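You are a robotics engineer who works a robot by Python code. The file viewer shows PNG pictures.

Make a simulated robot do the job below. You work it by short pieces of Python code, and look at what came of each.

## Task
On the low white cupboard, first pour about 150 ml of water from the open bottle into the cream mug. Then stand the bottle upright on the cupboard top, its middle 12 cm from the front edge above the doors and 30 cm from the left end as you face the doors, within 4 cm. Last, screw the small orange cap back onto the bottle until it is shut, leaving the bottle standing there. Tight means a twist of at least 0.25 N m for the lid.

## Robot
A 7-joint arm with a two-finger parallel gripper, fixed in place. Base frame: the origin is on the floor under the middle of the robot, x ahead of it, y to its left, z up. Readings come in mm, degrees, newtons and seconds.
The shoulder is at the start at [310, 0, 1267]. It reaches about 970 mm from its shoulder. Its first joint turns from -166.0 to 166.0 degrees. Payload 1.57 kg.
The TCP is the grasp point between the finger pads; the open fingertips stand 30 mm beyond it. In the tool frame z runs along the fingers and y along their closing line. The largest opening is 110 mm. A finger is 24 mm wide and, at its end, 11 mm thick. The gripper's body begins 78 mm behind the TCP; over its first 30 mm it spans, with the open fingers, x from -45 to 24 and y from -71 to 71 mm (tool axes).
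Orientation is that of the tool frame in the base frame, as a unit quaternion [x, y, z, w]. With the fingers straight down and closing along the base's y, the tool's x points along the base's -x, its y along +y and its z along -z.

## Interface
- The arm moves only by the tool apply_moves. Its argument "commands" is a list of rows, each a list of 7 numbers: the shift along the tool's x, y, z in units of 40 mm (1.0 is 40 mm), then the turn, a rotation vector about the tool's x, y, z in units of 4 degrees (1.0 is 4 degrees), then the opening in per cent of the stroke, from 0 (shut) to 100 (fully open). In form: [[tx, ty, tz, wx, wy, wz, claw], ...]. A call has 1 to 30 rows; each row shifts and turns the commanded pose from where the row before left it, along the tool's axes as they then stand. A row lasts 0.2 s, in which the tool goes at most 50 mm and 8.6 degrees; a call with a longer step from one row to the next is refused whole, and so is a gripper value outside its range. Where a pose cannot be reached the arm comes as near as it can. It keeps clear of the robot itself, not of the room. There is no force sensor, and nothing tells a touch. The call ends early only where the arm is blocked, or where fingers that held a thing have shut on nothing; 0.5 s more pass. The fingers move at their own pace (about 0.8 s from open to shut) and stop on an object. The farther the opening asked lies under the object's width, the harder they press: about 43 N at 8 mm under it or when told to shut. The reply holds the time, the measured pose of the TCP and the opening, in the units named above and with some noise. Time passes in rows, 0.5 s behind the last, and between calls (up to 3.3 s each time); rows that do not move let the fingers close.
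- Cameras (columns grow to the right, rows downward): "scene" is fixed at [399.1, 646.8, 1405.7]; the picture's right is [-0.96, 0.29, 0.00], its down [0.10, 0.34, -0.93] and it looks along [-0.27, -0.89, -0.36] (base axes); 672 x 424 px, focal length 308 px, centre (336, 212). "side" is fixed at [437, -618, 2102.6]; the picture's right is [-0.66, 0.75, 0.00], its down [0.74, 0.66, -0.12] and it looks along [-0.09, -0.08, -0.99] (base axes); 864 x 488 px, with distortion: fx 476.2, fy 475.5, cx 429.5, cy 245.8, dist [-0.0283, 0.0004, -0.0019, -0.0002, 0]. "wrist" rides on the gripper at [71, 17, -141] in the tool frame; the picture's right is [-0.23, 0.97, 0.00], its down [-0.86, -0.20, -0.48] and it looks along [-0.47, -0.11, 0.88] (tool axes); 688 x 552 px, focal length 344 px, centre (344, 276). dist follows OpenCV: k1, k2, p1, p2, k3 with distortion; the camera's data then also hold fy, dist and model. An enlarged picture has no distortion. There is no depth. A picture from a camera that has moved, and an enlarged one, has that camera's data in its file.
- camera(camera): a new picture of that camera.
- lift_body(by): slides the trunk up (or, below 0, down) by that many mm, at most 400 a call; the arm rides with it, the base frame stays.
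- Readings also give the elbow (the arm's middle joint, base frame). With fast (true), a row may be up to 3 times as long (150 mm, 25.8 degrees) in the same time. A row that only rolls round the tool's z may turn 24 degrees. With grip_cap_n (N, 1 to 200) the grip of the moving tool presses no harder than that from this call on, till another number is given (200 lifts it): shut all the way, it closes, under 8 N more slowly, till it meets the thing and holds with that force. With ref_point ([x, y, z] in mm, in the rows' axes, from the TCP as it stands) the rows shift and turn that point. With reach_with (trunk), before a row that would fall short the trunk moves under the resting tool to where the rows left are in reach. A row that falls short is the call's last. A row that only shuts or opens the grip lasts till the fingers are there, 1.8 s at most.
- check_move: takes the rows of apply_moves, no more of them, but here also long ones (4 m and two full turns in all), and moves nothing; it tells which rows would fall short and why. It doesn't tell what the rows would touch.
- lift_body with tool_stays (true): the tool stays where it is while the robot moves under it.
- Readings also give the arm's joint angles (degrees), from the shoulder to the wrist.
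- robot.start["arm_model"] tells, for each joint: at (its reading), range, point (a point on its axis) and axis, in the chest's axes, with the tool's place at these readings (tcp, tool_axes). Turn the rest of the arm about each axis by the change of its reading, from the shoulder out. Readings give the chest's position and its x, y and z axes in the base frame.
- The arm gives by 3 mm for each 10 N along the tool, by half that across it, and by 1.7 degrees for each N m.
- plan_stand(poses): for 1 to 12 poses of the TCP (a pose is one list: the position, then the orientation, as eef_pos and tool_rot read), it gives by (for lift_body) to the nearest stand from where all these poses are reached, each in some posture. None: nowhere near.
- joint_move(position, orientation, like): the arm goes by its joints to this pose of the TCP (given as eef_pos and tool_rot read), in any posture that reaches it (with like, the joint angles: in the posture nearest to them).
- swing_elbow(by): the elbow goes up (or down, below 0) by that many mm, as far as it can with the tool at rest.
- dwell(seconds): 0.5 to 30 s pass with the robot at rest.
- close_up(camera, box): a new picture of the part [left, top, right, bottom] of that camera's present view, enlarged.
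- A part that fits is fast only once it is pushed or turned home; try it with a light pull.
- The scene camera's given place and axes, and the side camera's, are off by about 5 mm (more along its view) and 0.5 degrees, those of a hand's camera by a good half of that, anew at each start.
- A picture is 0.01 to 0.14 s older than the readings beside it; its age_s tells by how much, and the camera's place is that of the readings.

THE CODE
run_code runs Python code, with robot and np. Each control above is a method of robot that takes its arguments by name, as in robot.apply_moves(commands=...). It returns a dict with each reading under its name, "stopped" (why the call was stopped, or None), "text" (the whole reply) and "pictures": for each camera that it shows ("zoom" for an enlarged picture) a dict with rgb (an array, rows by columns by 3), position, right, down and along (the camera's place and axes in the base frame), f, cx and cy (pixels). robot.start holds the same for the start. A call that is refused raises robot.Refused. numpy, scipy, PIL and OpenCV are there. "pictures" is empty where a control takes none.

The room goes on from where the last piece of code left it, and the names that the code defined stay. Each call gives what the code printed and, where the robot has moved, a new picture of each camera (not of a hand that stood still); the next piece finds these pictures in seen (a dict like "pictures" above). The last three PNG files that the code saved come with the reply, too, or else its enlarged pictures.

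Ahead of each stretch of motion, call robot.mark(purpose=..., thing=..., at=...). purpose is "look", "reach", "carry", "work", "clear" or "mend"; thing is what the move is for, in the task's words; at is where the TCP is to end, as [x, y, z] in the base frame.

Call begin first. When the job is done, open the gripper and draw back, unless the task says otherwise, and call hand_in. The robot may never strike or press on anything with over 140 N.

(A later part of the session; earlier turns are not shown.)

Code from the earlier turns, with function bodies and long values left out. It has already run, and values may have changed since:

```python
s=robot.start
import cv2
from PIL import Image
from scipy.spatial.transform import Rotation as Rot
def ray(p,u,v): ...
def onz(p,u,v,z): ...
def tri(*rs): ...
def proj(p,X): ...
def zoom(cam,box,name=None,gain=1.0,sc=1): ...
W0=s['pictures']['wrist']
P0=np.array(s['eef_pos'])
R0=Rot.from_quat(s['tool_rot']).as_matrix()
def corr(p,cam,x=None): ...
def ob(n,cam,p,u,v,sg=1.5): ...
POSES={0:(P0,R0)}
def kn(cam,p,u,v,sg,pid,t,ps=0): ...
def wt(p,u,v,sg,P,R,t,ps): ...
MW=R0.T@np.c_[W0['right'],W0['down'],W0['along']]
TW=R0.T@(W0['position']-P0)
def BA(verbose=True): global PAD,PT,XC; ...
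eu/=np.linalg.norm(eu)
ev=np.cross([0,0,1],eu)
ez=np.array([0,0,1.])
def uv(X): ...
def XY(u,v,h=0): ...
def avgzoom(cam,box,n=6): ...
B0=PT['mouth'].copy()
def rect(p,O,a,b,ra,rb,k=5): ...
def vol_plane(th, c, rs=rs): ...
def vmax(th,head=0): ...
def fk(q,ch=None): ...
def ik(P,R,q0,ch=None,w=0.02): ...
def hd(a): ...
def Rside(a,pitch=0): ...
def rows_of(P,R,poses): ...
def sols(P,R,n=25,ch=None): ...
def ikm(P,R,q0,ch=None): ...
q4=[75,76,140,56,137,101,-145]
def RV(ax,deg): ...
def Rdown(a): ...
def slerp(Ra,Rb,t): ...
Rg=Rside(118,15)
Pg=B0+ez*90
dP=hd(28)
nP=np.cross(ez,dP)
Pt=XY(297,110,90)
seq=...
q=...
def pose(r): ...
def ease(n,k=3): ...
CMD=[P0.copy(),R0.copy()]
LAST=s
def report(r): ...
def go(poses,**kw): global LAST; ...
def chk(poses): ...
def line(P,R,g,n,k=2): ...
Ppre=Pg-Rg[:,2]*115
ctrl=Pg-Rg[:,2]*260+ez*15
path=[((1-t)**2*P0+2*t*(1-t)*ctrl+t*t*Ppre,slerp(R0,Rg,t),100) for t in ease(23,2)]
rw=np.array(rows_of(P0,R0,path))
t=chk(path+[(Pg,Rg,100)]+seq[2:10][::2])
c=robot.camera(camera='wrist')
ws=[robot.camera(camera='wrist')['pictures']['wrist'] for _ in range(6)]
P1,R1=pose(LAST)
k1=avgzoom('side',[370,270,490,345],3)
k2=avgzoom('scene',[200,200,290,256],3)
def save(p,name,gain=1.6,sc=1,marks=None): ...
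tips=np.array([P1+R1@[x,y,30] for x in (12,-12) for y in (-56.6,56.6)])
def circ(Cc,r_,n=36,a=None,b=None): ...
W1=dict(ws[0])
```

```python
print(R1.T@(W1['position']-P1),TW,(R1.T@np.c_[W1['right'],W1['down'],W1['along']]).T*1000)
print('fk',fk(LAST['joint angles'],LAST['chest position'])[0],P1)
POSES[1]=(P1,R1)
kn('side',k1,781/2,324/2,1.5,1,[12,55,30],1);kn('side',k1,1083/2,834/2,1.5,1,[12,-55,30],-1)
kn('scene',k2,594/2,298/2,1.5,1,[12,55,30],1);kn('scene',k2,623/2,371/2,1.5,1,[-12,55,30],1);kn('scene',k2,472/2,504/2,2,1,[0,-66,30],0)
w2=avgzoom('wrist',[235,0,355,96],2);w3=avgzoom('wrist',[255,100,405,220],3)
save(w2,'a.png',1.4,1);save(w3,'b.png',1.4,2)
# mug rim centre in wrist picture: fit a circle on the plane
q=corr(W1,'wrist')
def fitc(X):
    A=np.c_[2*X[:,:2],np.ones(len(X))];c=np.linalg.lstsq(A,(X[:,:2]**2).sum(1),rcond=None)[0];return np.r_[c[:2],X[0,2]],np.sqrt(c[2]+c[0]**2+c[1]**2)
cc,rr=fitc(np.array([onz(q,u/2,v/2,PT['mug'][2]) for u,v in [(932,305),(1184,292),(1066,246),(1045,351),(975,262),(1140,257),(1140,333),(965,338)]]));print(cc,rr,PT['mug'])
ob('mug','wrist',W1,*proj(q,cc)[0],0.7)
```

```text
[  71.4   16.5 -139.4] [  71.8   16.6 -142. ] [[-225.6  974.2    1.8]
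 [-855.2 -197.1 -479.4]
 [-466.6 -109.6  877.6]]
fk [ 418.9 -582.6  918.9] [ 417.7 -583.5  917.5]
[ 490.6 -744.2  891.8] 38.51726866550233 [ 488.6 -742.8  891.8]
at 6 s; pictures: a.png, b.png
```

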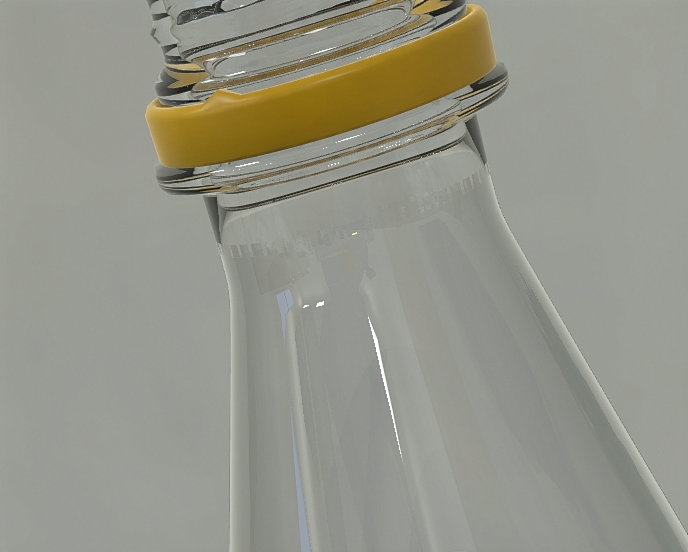

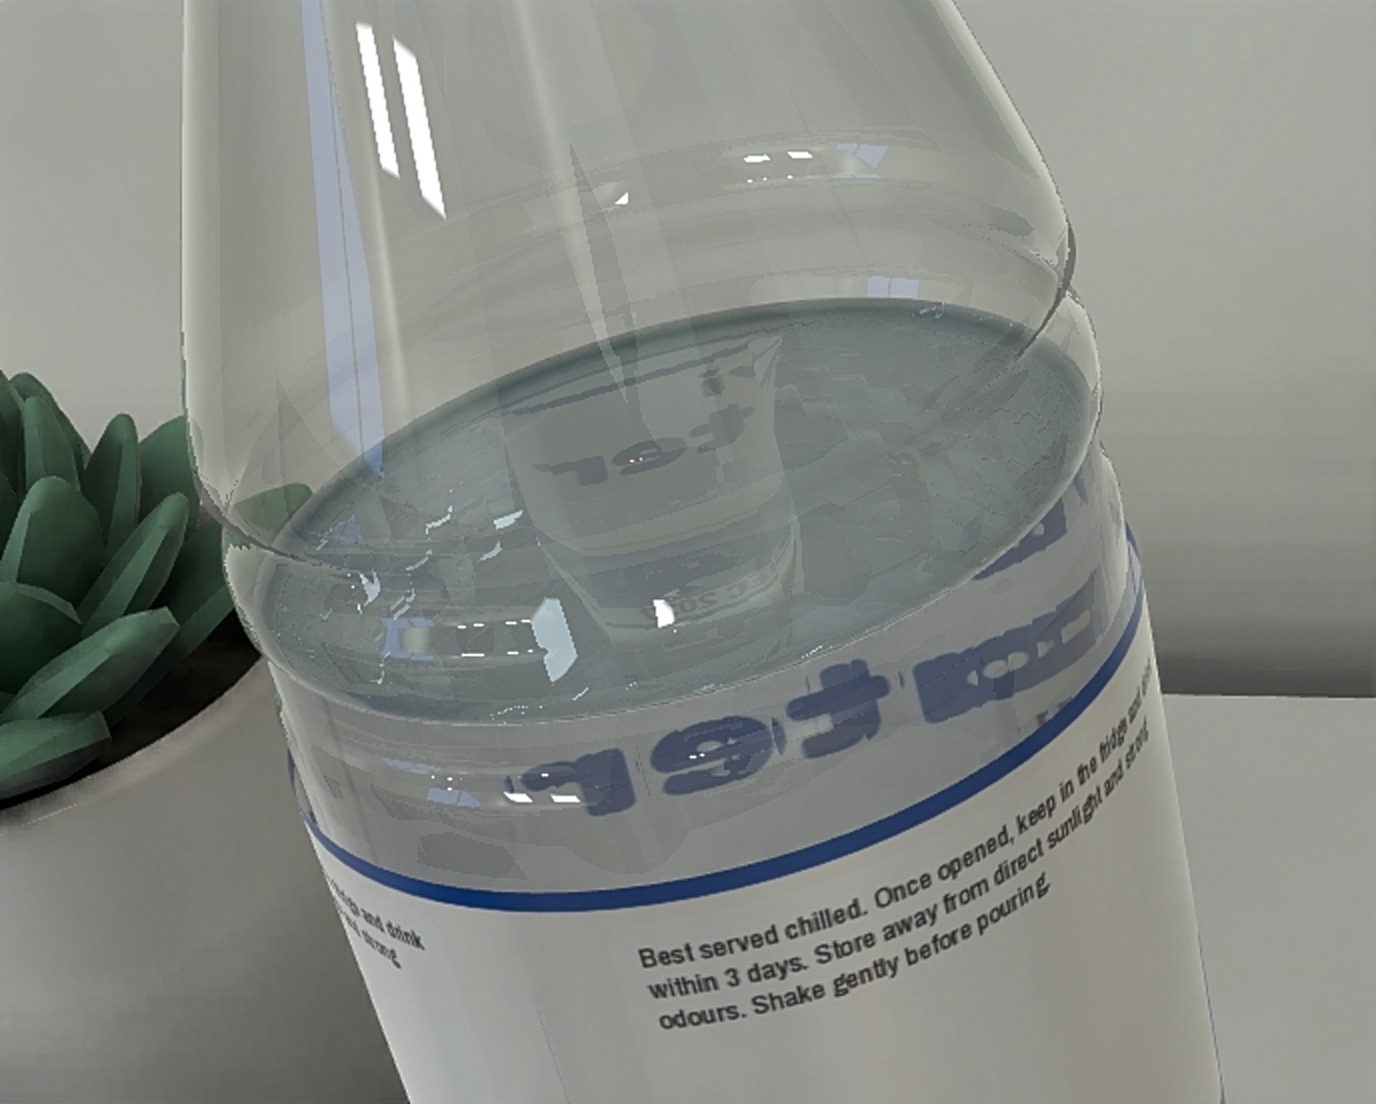

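```python
ob('ring','wrist',w2,322,86,3);ob('ring','side',k1,576/2,823/2,1);ob('ring','scene',k2,215/2,104/2,1.5)
HE=[]
def addHE(r,w):
    global TW,MW
    P,R=pose(r);HE.append((R.T@(w['position']-P),R.T@np.c_[w['right'],w['down'],w['along']]))
    TW=np.clip(np.mean([h[0] for h in HE],0),[70.5,16.5,-141.5],[71.5,17.5,-140.5]);U,_,Vt=np.linalg.svd(np.mean([h[1] for h in HE],0));MW=U@Vt
addHE(s,W0);addHE(LAST,W1)
def wpose(w):
    U,_,Vt=np.linalg.svd(np.c_[w['right'],w['down'],w['along']]);R=U@Vt@MW.T;return w['position']-R@TW,R
POSES[0]=wpose(W0);POSES[1]=wpose(W1);print(POSES[0][0],POSES[1][0])
BA()
ZT=PT['FL'][2];FL=PT['FL'].copy();eu=PT['FR']-FL;eu[2]=0;eu/=np.linalg.norm(eu);ev=np.cross(ez,eu)
B0=PT['ring'].copy();B0[2]=ZT
for n in ('mouth','ring','mug','cap'):print(n,uv(PT[n]))
def sil(p,pts,sc=1):
    q=corr(p,'wrist');dv=B0-q['position'];dv[2]=0;dv/=np.linalg.norm(dv);sv=np.cross(dv,ez)
    for u,v in pts:
        o,d=ray(q,u/sc,v/sc);t=((B0-o)[:2]@d[:2])/(d[:2]@d[:2]);X=o+t*d;print(round(np.linalg.norm((X-B0)[:2])*np.sign((X-B0)@sv),1),round(X[2]-ZT,1),end=' | ')
    print()
sil(w2,[(146,108),(161,166),(483,6),(497,63),(155,176),(509,74),(204,198),(479,112),(228,272),(500,212),(230,550),(686,540)])
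sil(w3,[(184,5),(955,3),(183,300),(1040,160),(190,460),(1075,245),(223,530),(1069,285),(228,585),(1100,370),(287,750),(1135,530),(408,1100),(1226,1100)],2)
q=corr(w3,'wrist');wl=[(262,600),(330,490),(500,378),(700,314),(870,297),(1030,330),(1088,420),(1020,545),(820,655),(600,710),(450,720),(310,680)]
for h in (125,126,127): 
    cc,rr=fitc(np.array([onz(q,u/2,v/2,ZT+h) for u,v in wl]));print(h,cc-B0,rr)
```

```text
[ -66.6 -497.7 1180.5] [ 418.8 -583.8  917. ]
dm scene [2.1 1. ]
kn scene 0 [  0. -55.  30.] [-0.3 -0.4]
kn scene 0 [ 0. 66. 30.] [0.9 0. ]
kn side 0 [-12. -55.  30.] [-1.4  0.6]
kn side 1 [12. 55. 30.] [-0.1 -0.5]
kn side 1 [ 12. -55.  30.] [0.7 0.4]
kn scene 1 [12. 55. 30.] [-0.4 -1.1]
kn scene 1 [-12.  55.  30.] [ 0.1 -0.3]
kn scene 1 [  0. -66.  30.] [-0.5  2.1]
wt [ 12. -55.  30.] [ 0.1 -1.8]
wt [-12. -55.  30.] [0.7 2.8]
wt [12. 55. 30.] [-2.2 -1.7]
[[ 0.59 -0.03 -0.1   2.85 -3.53 -1.09]
 [-0.03 -0.22 -0.34 -0.89  0.78 -0.48]
 [-0.2   0.27 -0.05 -0.12 -0.78  4.46]] 1.1684082149895094 9.551060398927834
BL [ 841.1 -556.3  798. ] [1.5 1.  1.1]
BR [  130.7 -1266.4   797.9] [1.5 2.6 1.2]
FL [ 557.5 -272.3  797.8] [1.1 0.9 1. ]
FR [-152.9 -982.8  797.9] [1.2 2.  1.1]
cap [ 347.5 -629.9  811. ] [0.9 1.  1.4]
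dFL [ 542.3 -259.7  796. ] [1.1 0.9 1. ]
dFR [-165.3 -967.5  796.1] [1.2 2.  1.1]
dm [ 189.6 -612.3  796.2] [0.8 0.9 1. ]
fr1 [  73.2 -813.4  810.5] [1.  1.4 1.4]
hL [ 194.4 -553.   752.6] [0.8 0.9 1.1]
hR [ 128.3 -619.1  752.5] [0.8 0.9 1.1]
mouth [ 522.4 -613.8 1011.6] [0.9 0.8 1.1]
mug [ 487.3 -741.2  893.9] [0.9 0.9 0.8]
ring [ 522.8 -613.5  999.6] [0.9 0.4 0.6]
mouth [266.3 216.7 213.7]
ring [265.8 216.7 201.8]
mug [381.2 282.   96.1]
cap [401.4 104.4  13.2]
-15.7 204.0 | -16.0 199.7 | 15.5 204.0 | 15.7 199.8 | -16.7 199.1 | 16.5 198.8 | -13.1 196.5 | 13.2 196.8 | -13.0 190.6 | 13.1 189.1 | -21.0 168.4 | 24.5 157.7 | 
-21.9 166.3 | 26.5 153.9 | -28.2 149.5 | 30.2 143.1 | -31.5 139.5 | 31.6 137.2 | -31.0 134.1 | 30.8 134.5 | -32.1 130.4 | 32.0 128.3 | -32.2 117.3 | 32.6 116.1 | -32.9 85.8 | 32.7 64.8 | 
125 [  2.6  -0.9 125. ] 31.393984582002016
126 [  0.3  -0.4 126. ] 31.071148794719146
127 [ -1.9   0.1 127. ] 30.748313007435275
at 6 s; pictures: none, as the robot has not moved
```

```python
PH=np.array([1.5,6,130,139,190,213.7]);PR=np.array([28,31,31,30.4,11.6,11.1]);hs=np.arange(1.5,213.7,0.25)+0.125;rs=np.interp(hs,PH,PR)
def vol_plane(th,c):
    t=np.radians(max(th,1e-3));x0=(hs*np.cos(t)-c)/np.sin(t);a=np.clip(x0/rs,-1,1)
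    return np.sum(rs**2*(np.arccos(a)-a*np.sqrt(1-a*a)))*0.25/1000
def vmax(th,head=0): t=np.radians(th);return vol_plane(th,213.7*np.cos(t)-PR[-1]*np.sin(t)+head)
V0=vol_plane(0,126.1);print(V0,[(t,round(V0-vmax(t))) for t in range(76,92)])
CMD[0],CMD[1]=POSES[1][0].copy(),POSES[1][1].copy()
Pg=B0+ez*89;Rg=Rside(118,15)
path=line(Pg,Rg,100,7,2)
path=[(P,R,g) for (P,R,_),g in zip(path,[100,100,96,92,86,80,74])]
robot.mark(purpose='reach',thing='open bottle',at=Pg.tolist())
r=go(path+[(Pg,Rg,70),(Pg,Rg,0)],grip_cap_n=32)
print(list(r['pictures']))
```

```text
374.6019044927966 [(76, -41), (77, -29), (78, -15), (79, 2), (80, 21), (81, 41), (82, 63), (83, 85), (84, 108), (85, 131), (86, 155), (87, 178), (88, 201), (89, 223), (90, 245), (91, 266)]
t 9.6 stop None uv [265.3 216.6  88.1] err [-0.5 -0.1 -0.9] rot err [0.35, -0.06, 0.09] open 60.9 q [64.1, 81.3, 133.9, 71.2, 142.1, 99.3, -140.8] chest z 1266.0
[]
at 10 s; pictures: scene, wrist, side
```

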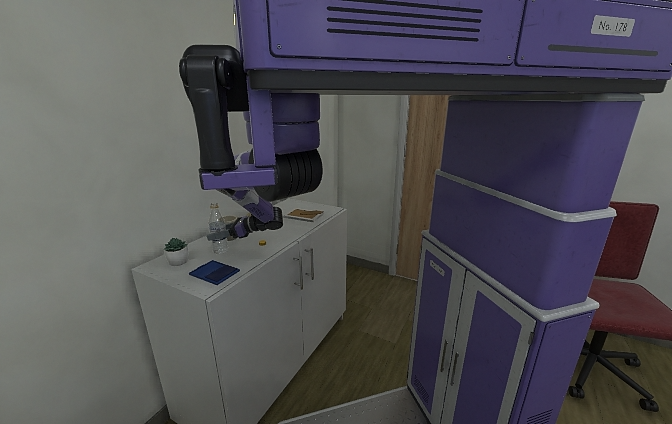

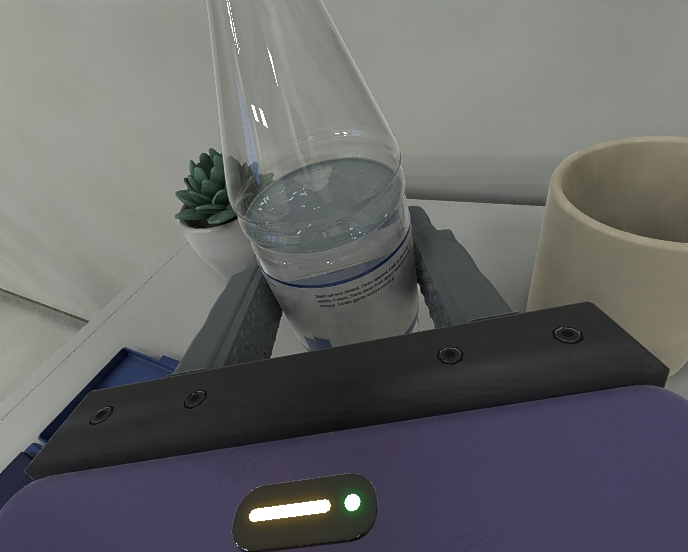

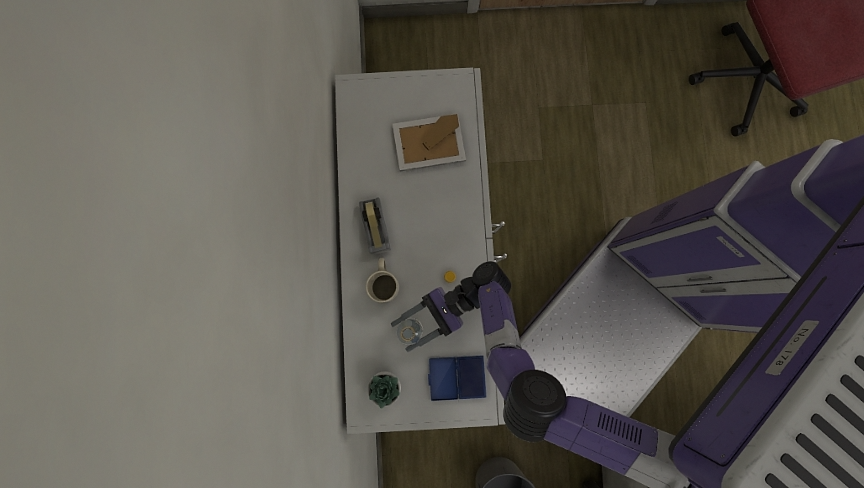

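```python
addHE(LAST,seen['wrist']);P2,R2=wpose(seen['wrist']);print(uv(P2)-uv(Pg),np.degrees(Rot.from_matrix(Rg.T@R2).as_rotvec()).round(2).tolist(),TW)
def bottle_pts(base,ax,rings=((0,28),(64,32.6),(114,32.6),(139,31.6),(202,15.8),(213.7,12.5)),n=24):
    a=np.cross(ax,ev);a/=np.linalg.norm(a);b=np.cross(ax,a)
    return np.vstack([circ(base+ax*h,r_,n,a,b) for h,r_ in rings])
k1=avgzoom('side',[360,265,460,355],2);k2=avgzoom('scene',[185,200,275,256],2)
save(k1,'a.png',1.8,2,proj(corr(k1,'side'),bottle_pts(B0,ez,((202,15),(139,31.6)))));save(k2,'b.png',1.8,2,proj(corr(k2,'scene'),bottle_pts(B0,ez)))
W2=seen['wrist'];save(W2,'c.png',1.5,2,proj(corr(W2,'wrist'),bottle_pts(B0,ez,((126.1,31),(114,32.6),(170,20.4)),48)))
```

```text
[-0.3 -1.2  0. ] [0.3, -0.01, 0.03] [  71.5   16.5 -141.4]
at 10 s; pictures: a.png, b.png, c.png
```

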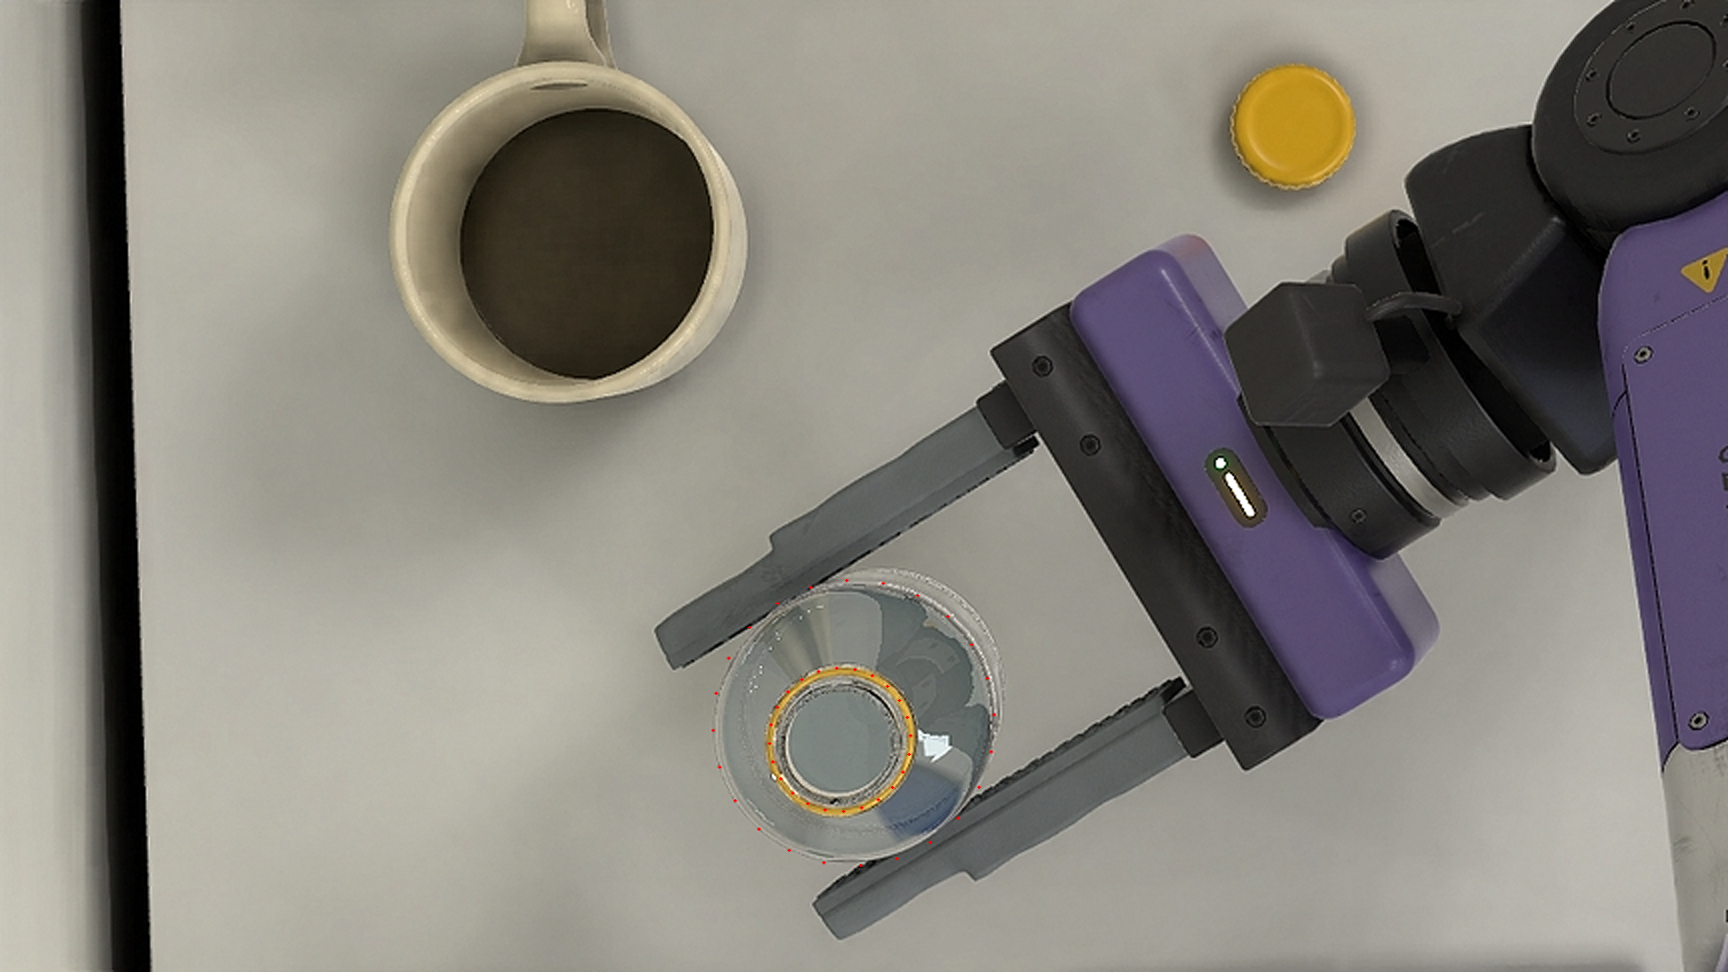

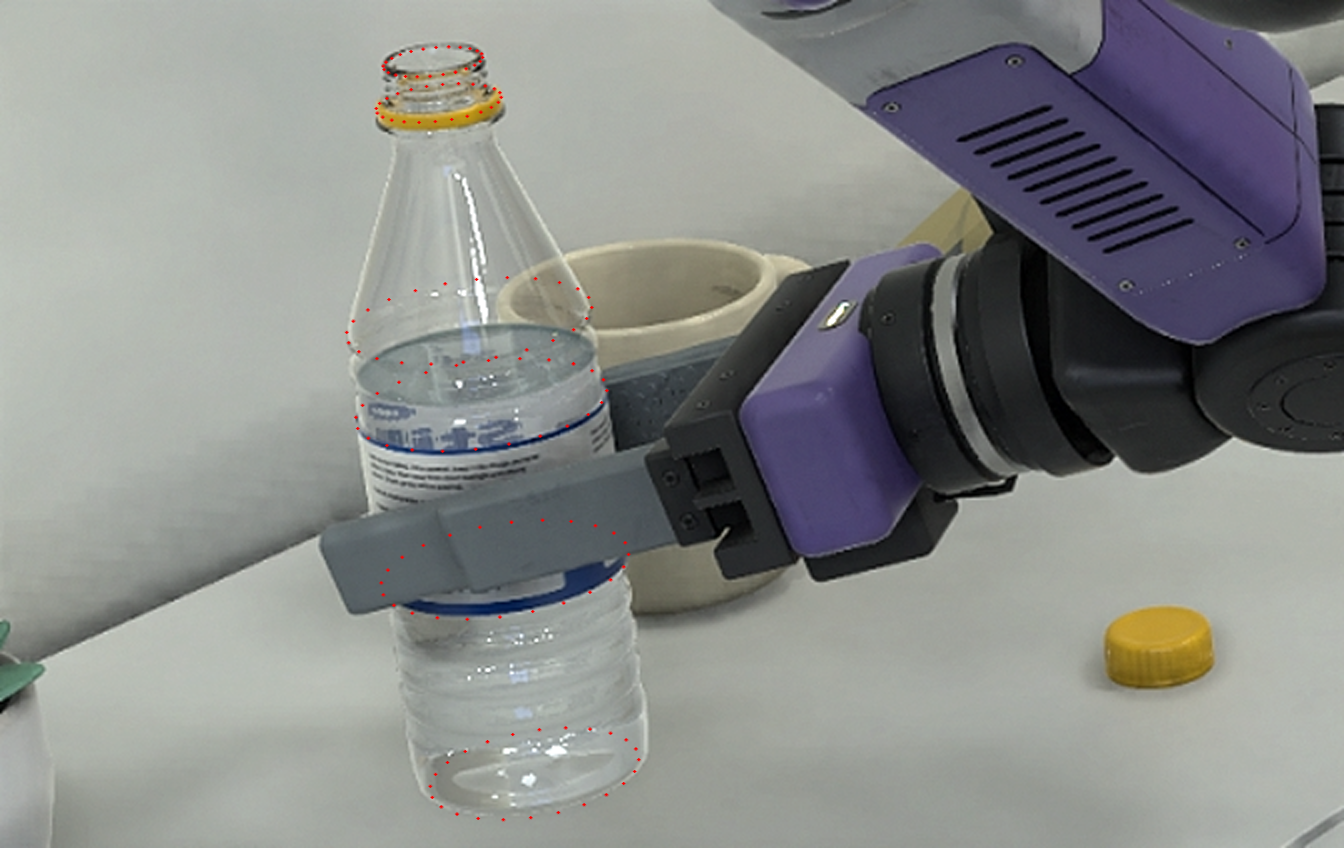

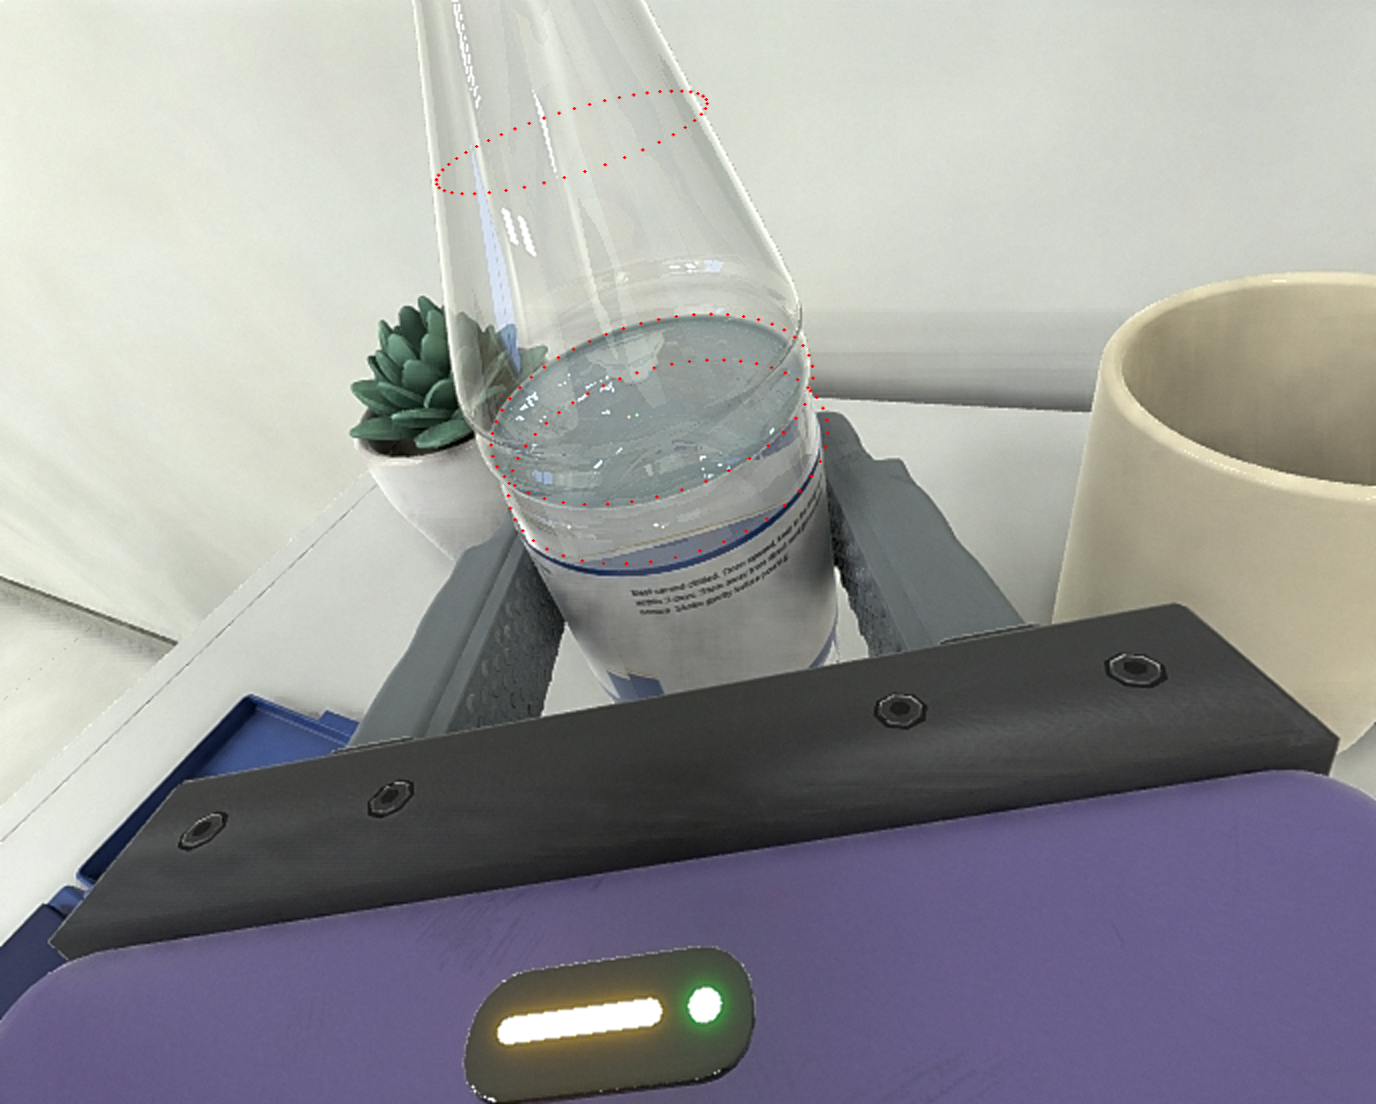

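```python
dP=hd(28);nP=np.cross(ez,dP);MUG=PT['mug'].copy()
LIP0=ez*(213.7-89)+dP*11.1
def pour_pose(th):
    Rb=RV(nP,th);lip=MUG-dP*12+ez*np.interp(th,[74,86],[23,18])
    return lip-Rb@LIP0,Rb@Rg
OH=np.r_[np.arange(0,214,4.),199];OR=np.r_[np.interp(OH[:-1],[0,139,190,214],[32.7,32,13.2,13.5]),16.7]
def clear(P,R):
    ax=R@Rg.T@ez;X=bottle_pts(P-ax*89,ax,list(zip(OH,OR)),24)
    def cyl(c,rad,top): return np.hypot(np.maximum(np.linalg.norm((X-c)[:,:2],axis=1)-rad,0),np.maximum(X[:,2]-top,0)).min()
    return [round(v) for v in (cyl(MUG,40.5,MUG[2]),cyl(XY(125,290),50,ZT+105),X[:,2].min()-ZT)]
P74,R74=pour_pose(74);print(uv(P74),uv(pour_pose(87)[0]))
path=[(Pg+ez*4,Rg,0),(Pg+ez*11,RV(nP,1)@Rg,0)]
for t in ease(16,3):
    th=1+73*t;P=Pg+(P74-Pg)*t;P[2]=Pg[2]+np.interp(th,[1,8,25,55,74],[14,20,22,14,P74[2]-Pg[2]]);path.append((P,RV(nP,th)@Rg,0))
print([clear(P,R) for P,R,g in path],[clear(*pour_pose(t)) for t in (78,82,86,90)])
t=chk(path+[(*pour_pose(t),0) for t in (80,85,90,93)]);print(t)
if t.startswith('every'):
    robot.mark(purpose='carry',thing='open bottle',at=P74.tolist())
    r=go(path)
def look_pour(th=None):
    w=robot.camera(camera='wrist')['pictures']['wrist'];P,R=wpose(w)
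    ax=R@R2.T@ez;base=P+R@R2.T@(B0-P2);print('tilt',round(np.degrees(np.arccos(ax[2])),2))
    a=avgzoom('side',[350,262,450,350],1);b=avgzoom('scene',[175,195,265,251],1)
    save(a,'a.png',1.8,2,proj(corr(a,'side'),bottle_pts(base,ax,n=12)));save(b,'b.png',1.8,2,proj(corr(b,'scene'),bottle_pts(base,ax,n=12)))
    save(w,'c.png',1.5,2,proj(corr(w,'wrist'),bottle_pts(base,ax,((114,32.6),(170,20.4)),24)))
    return a,b,w,base,ax
L74=look_pour()
```

```text
[262.1 218.6  95.4] [260.2 217.6 118.7]
[[59, 76, 4], [60, 75, 10], [60, 74, 14], [61, 71, 15], [61, 68, 16], [61, 64, 15], [60, 60, 16], [58, 57, 16], [54, 54, 16], [49, 52, 17], [44, 49, 19], [39, 48, 21], [34, 47, 25], [28, 46, 28], [21, 45, 32], [15, 45, 36], [10, 45, 38], [8, 45, 40]] [[9, 45, 52], [10, 45, 65], [11, 45, 78], [12, 47, 93]]
every row is in reach
t 13.5 stop None uv [260.9 217.6  96. ] err [-1.2 -1.   0.6] rot err [-0.25, -0.0, 0.02] open 60.9 q [77.5, 74.8, 140.8, 43.8, 129.9, 102.9, -63.6] chest z 1266.2
tilt 73.82
at 14 s; pictures: scene, wrist, side, a.png, b.png, c.png
```

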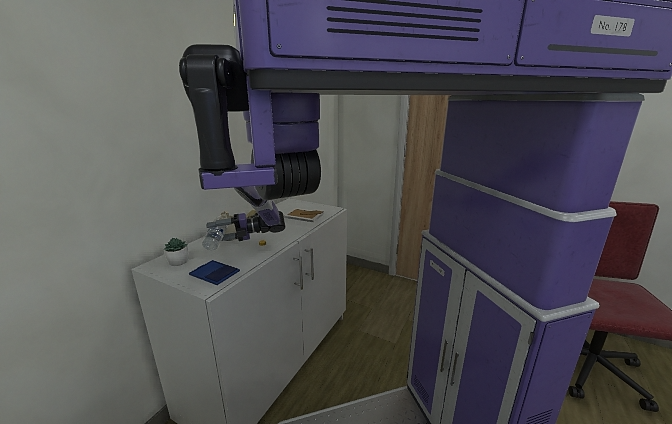

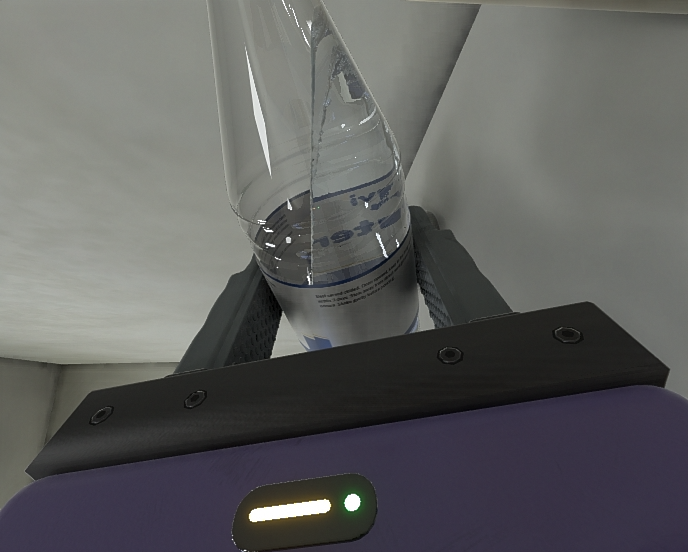

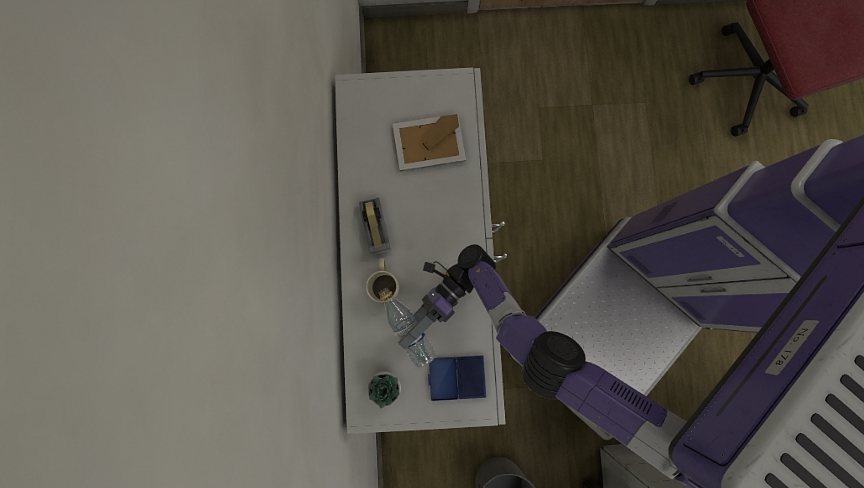

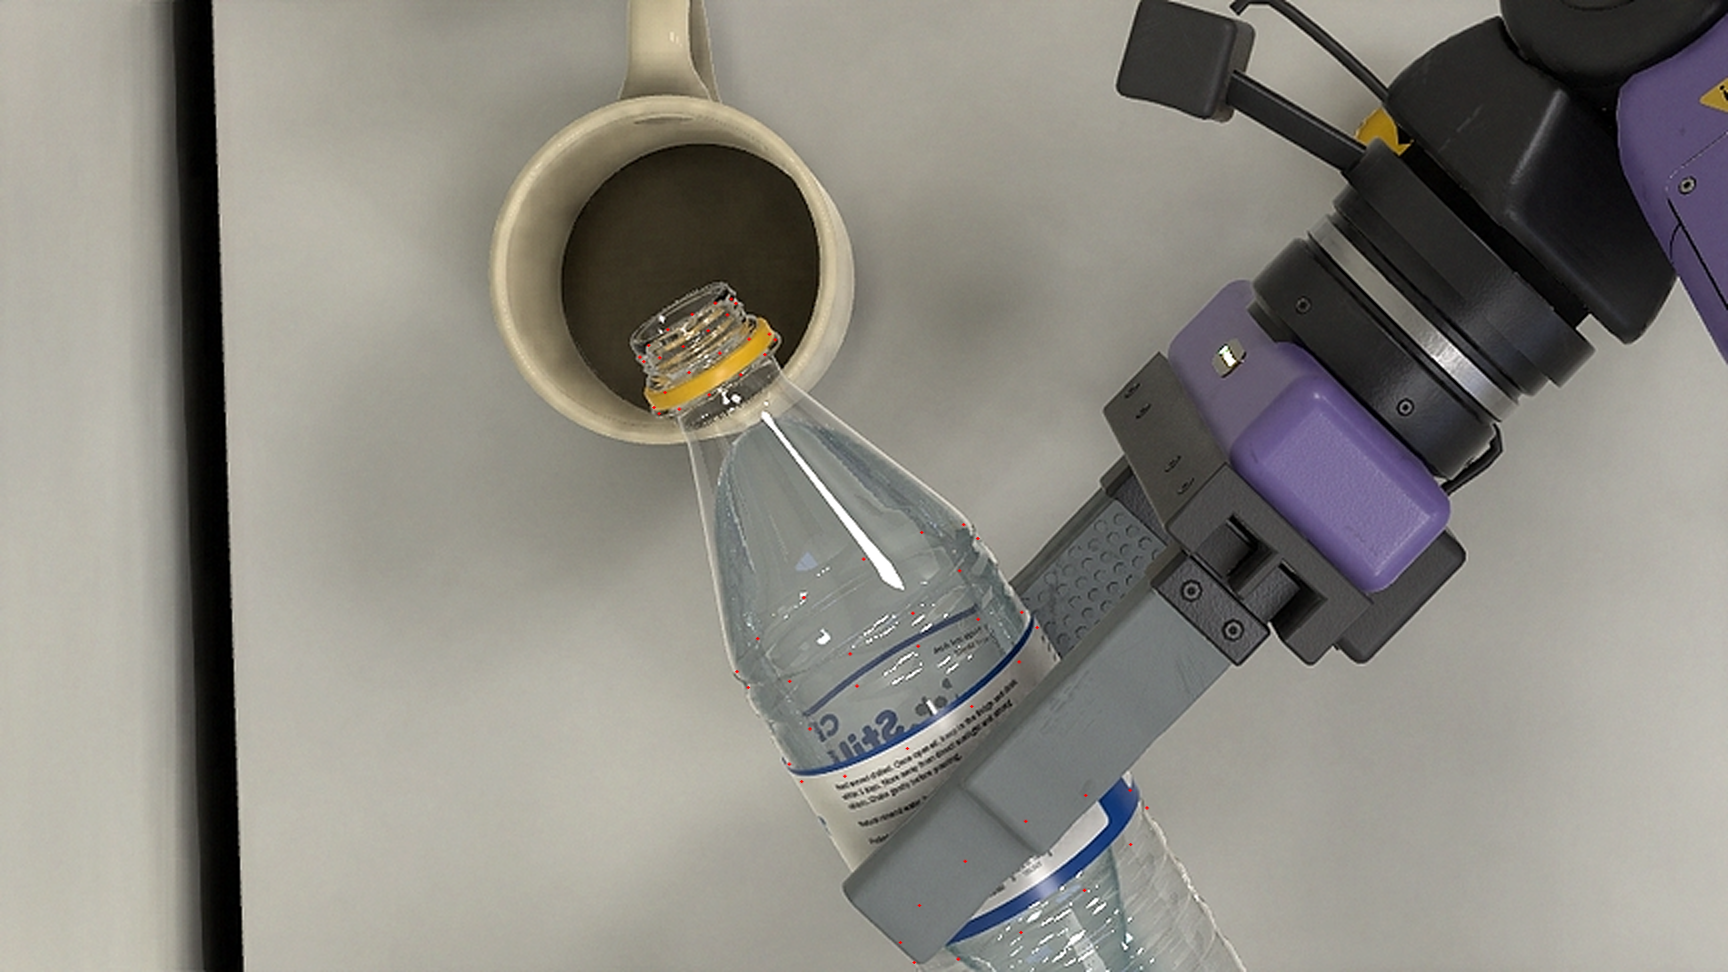

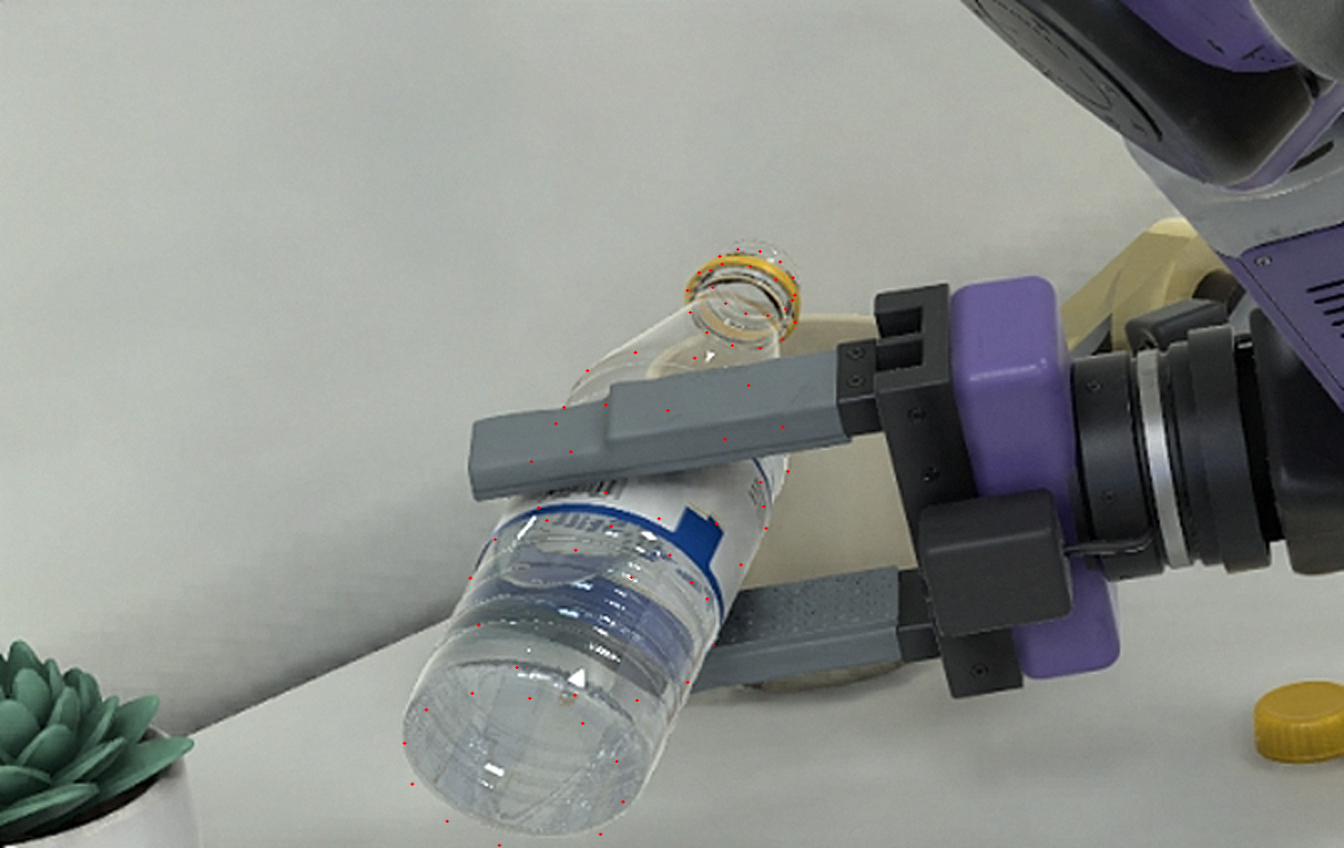

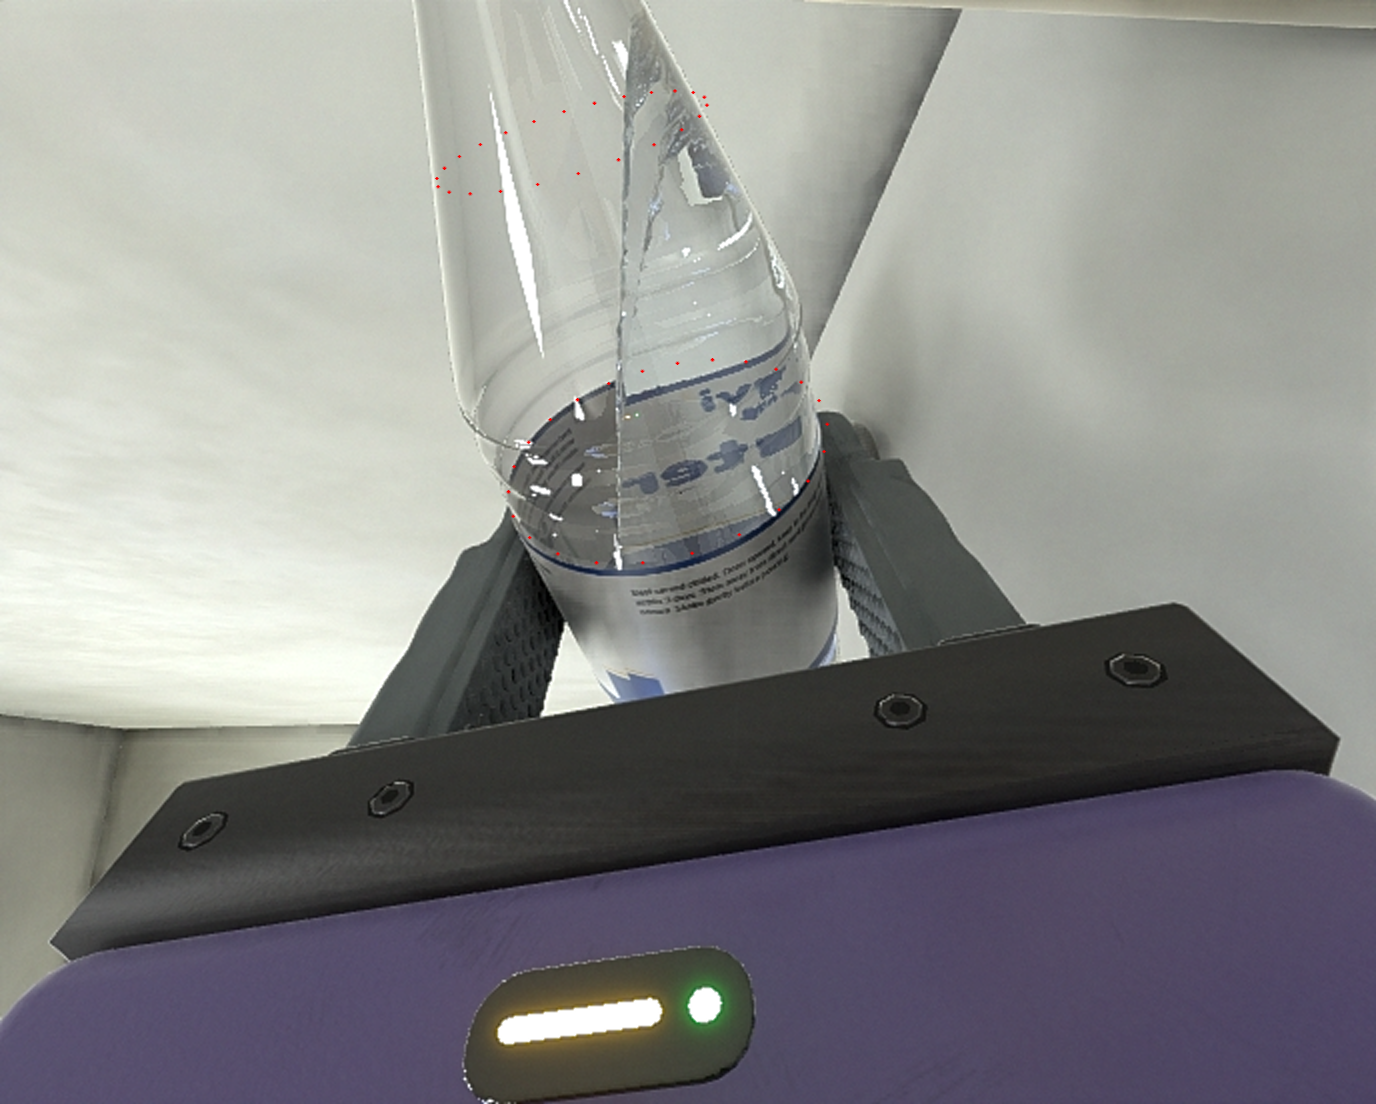

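```python
def level_from(w,base,ax,pts):
    q=corr(w,'wrist');th=np.degrees(np.arccos(ax[2]));out=[]
    for u,v in pts:
        o,d=ray(q,u,v);t=np.arange(40,200,0.05);X=o+t[:,None]*d;h=(X-base)@ax;rr=np.linalg.norm(X-base-h[:,None]*ax,axis=1)
        i=np.argmax(rr<np.interp(h,PH,PR));c=X[i,2]-base[2];out.append((round(h[i]),round(c,2),round(vol_plane(th,c),1)))
    print([tuple(map(float,o)) for o in out],'lip c',round(213.7*ax[2]-11.1*np.sqrt(1-ax[2]**2),2))
def waterline(base,ax,V):
    from scipy.optimize import brentq
    th=np.degrees(np.arccos(ax[2]));c=brentq(lambda c:vol_plane(th,c)-V,-40,220)
    lo=-(ez-ax*ax[2]);lo/=np.linalg.norm(lo);sd=np.cross(ax,lo);out=[]
    for h in np.arange(2,214,4.):
        x=(h*ax[2]-c)/np.sin(np.radians(th));r_=np.interp(h,PH,PR)
        if abs(x)<r_:
            for sg in (1,-1): out.append(base+ax*h+lo*x+sd*sg*np.sqrt(r_*r_-x*x))
    return np.array(out)
a,b,w,base,ax=L74
level_from(w,base,ax,[(619/2,540/2),(620/2,450/2),(621/2,300/2),(625/2,150/2)])
wz=avgzoom('wrist',[190,30,460,300],2);a2=avgzoom('side',[350,280,450,372],2)
X=waterline(base,ax,V0)
save(wz,'a.png',1.5,2,proj(corr(wz,'wrist'),X));save(a2,'b.png',1.7,2,proj(corr(a2,'side'),X))
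```

```text
[(118.0, 40.33, 381.9), (136.0, 40.07, 380.0), (155.0, 39.89, 378.7), (170.0, 39.37, 375.0)] lip c 48.9
at 14 s; pictures: a.png, b.png
```

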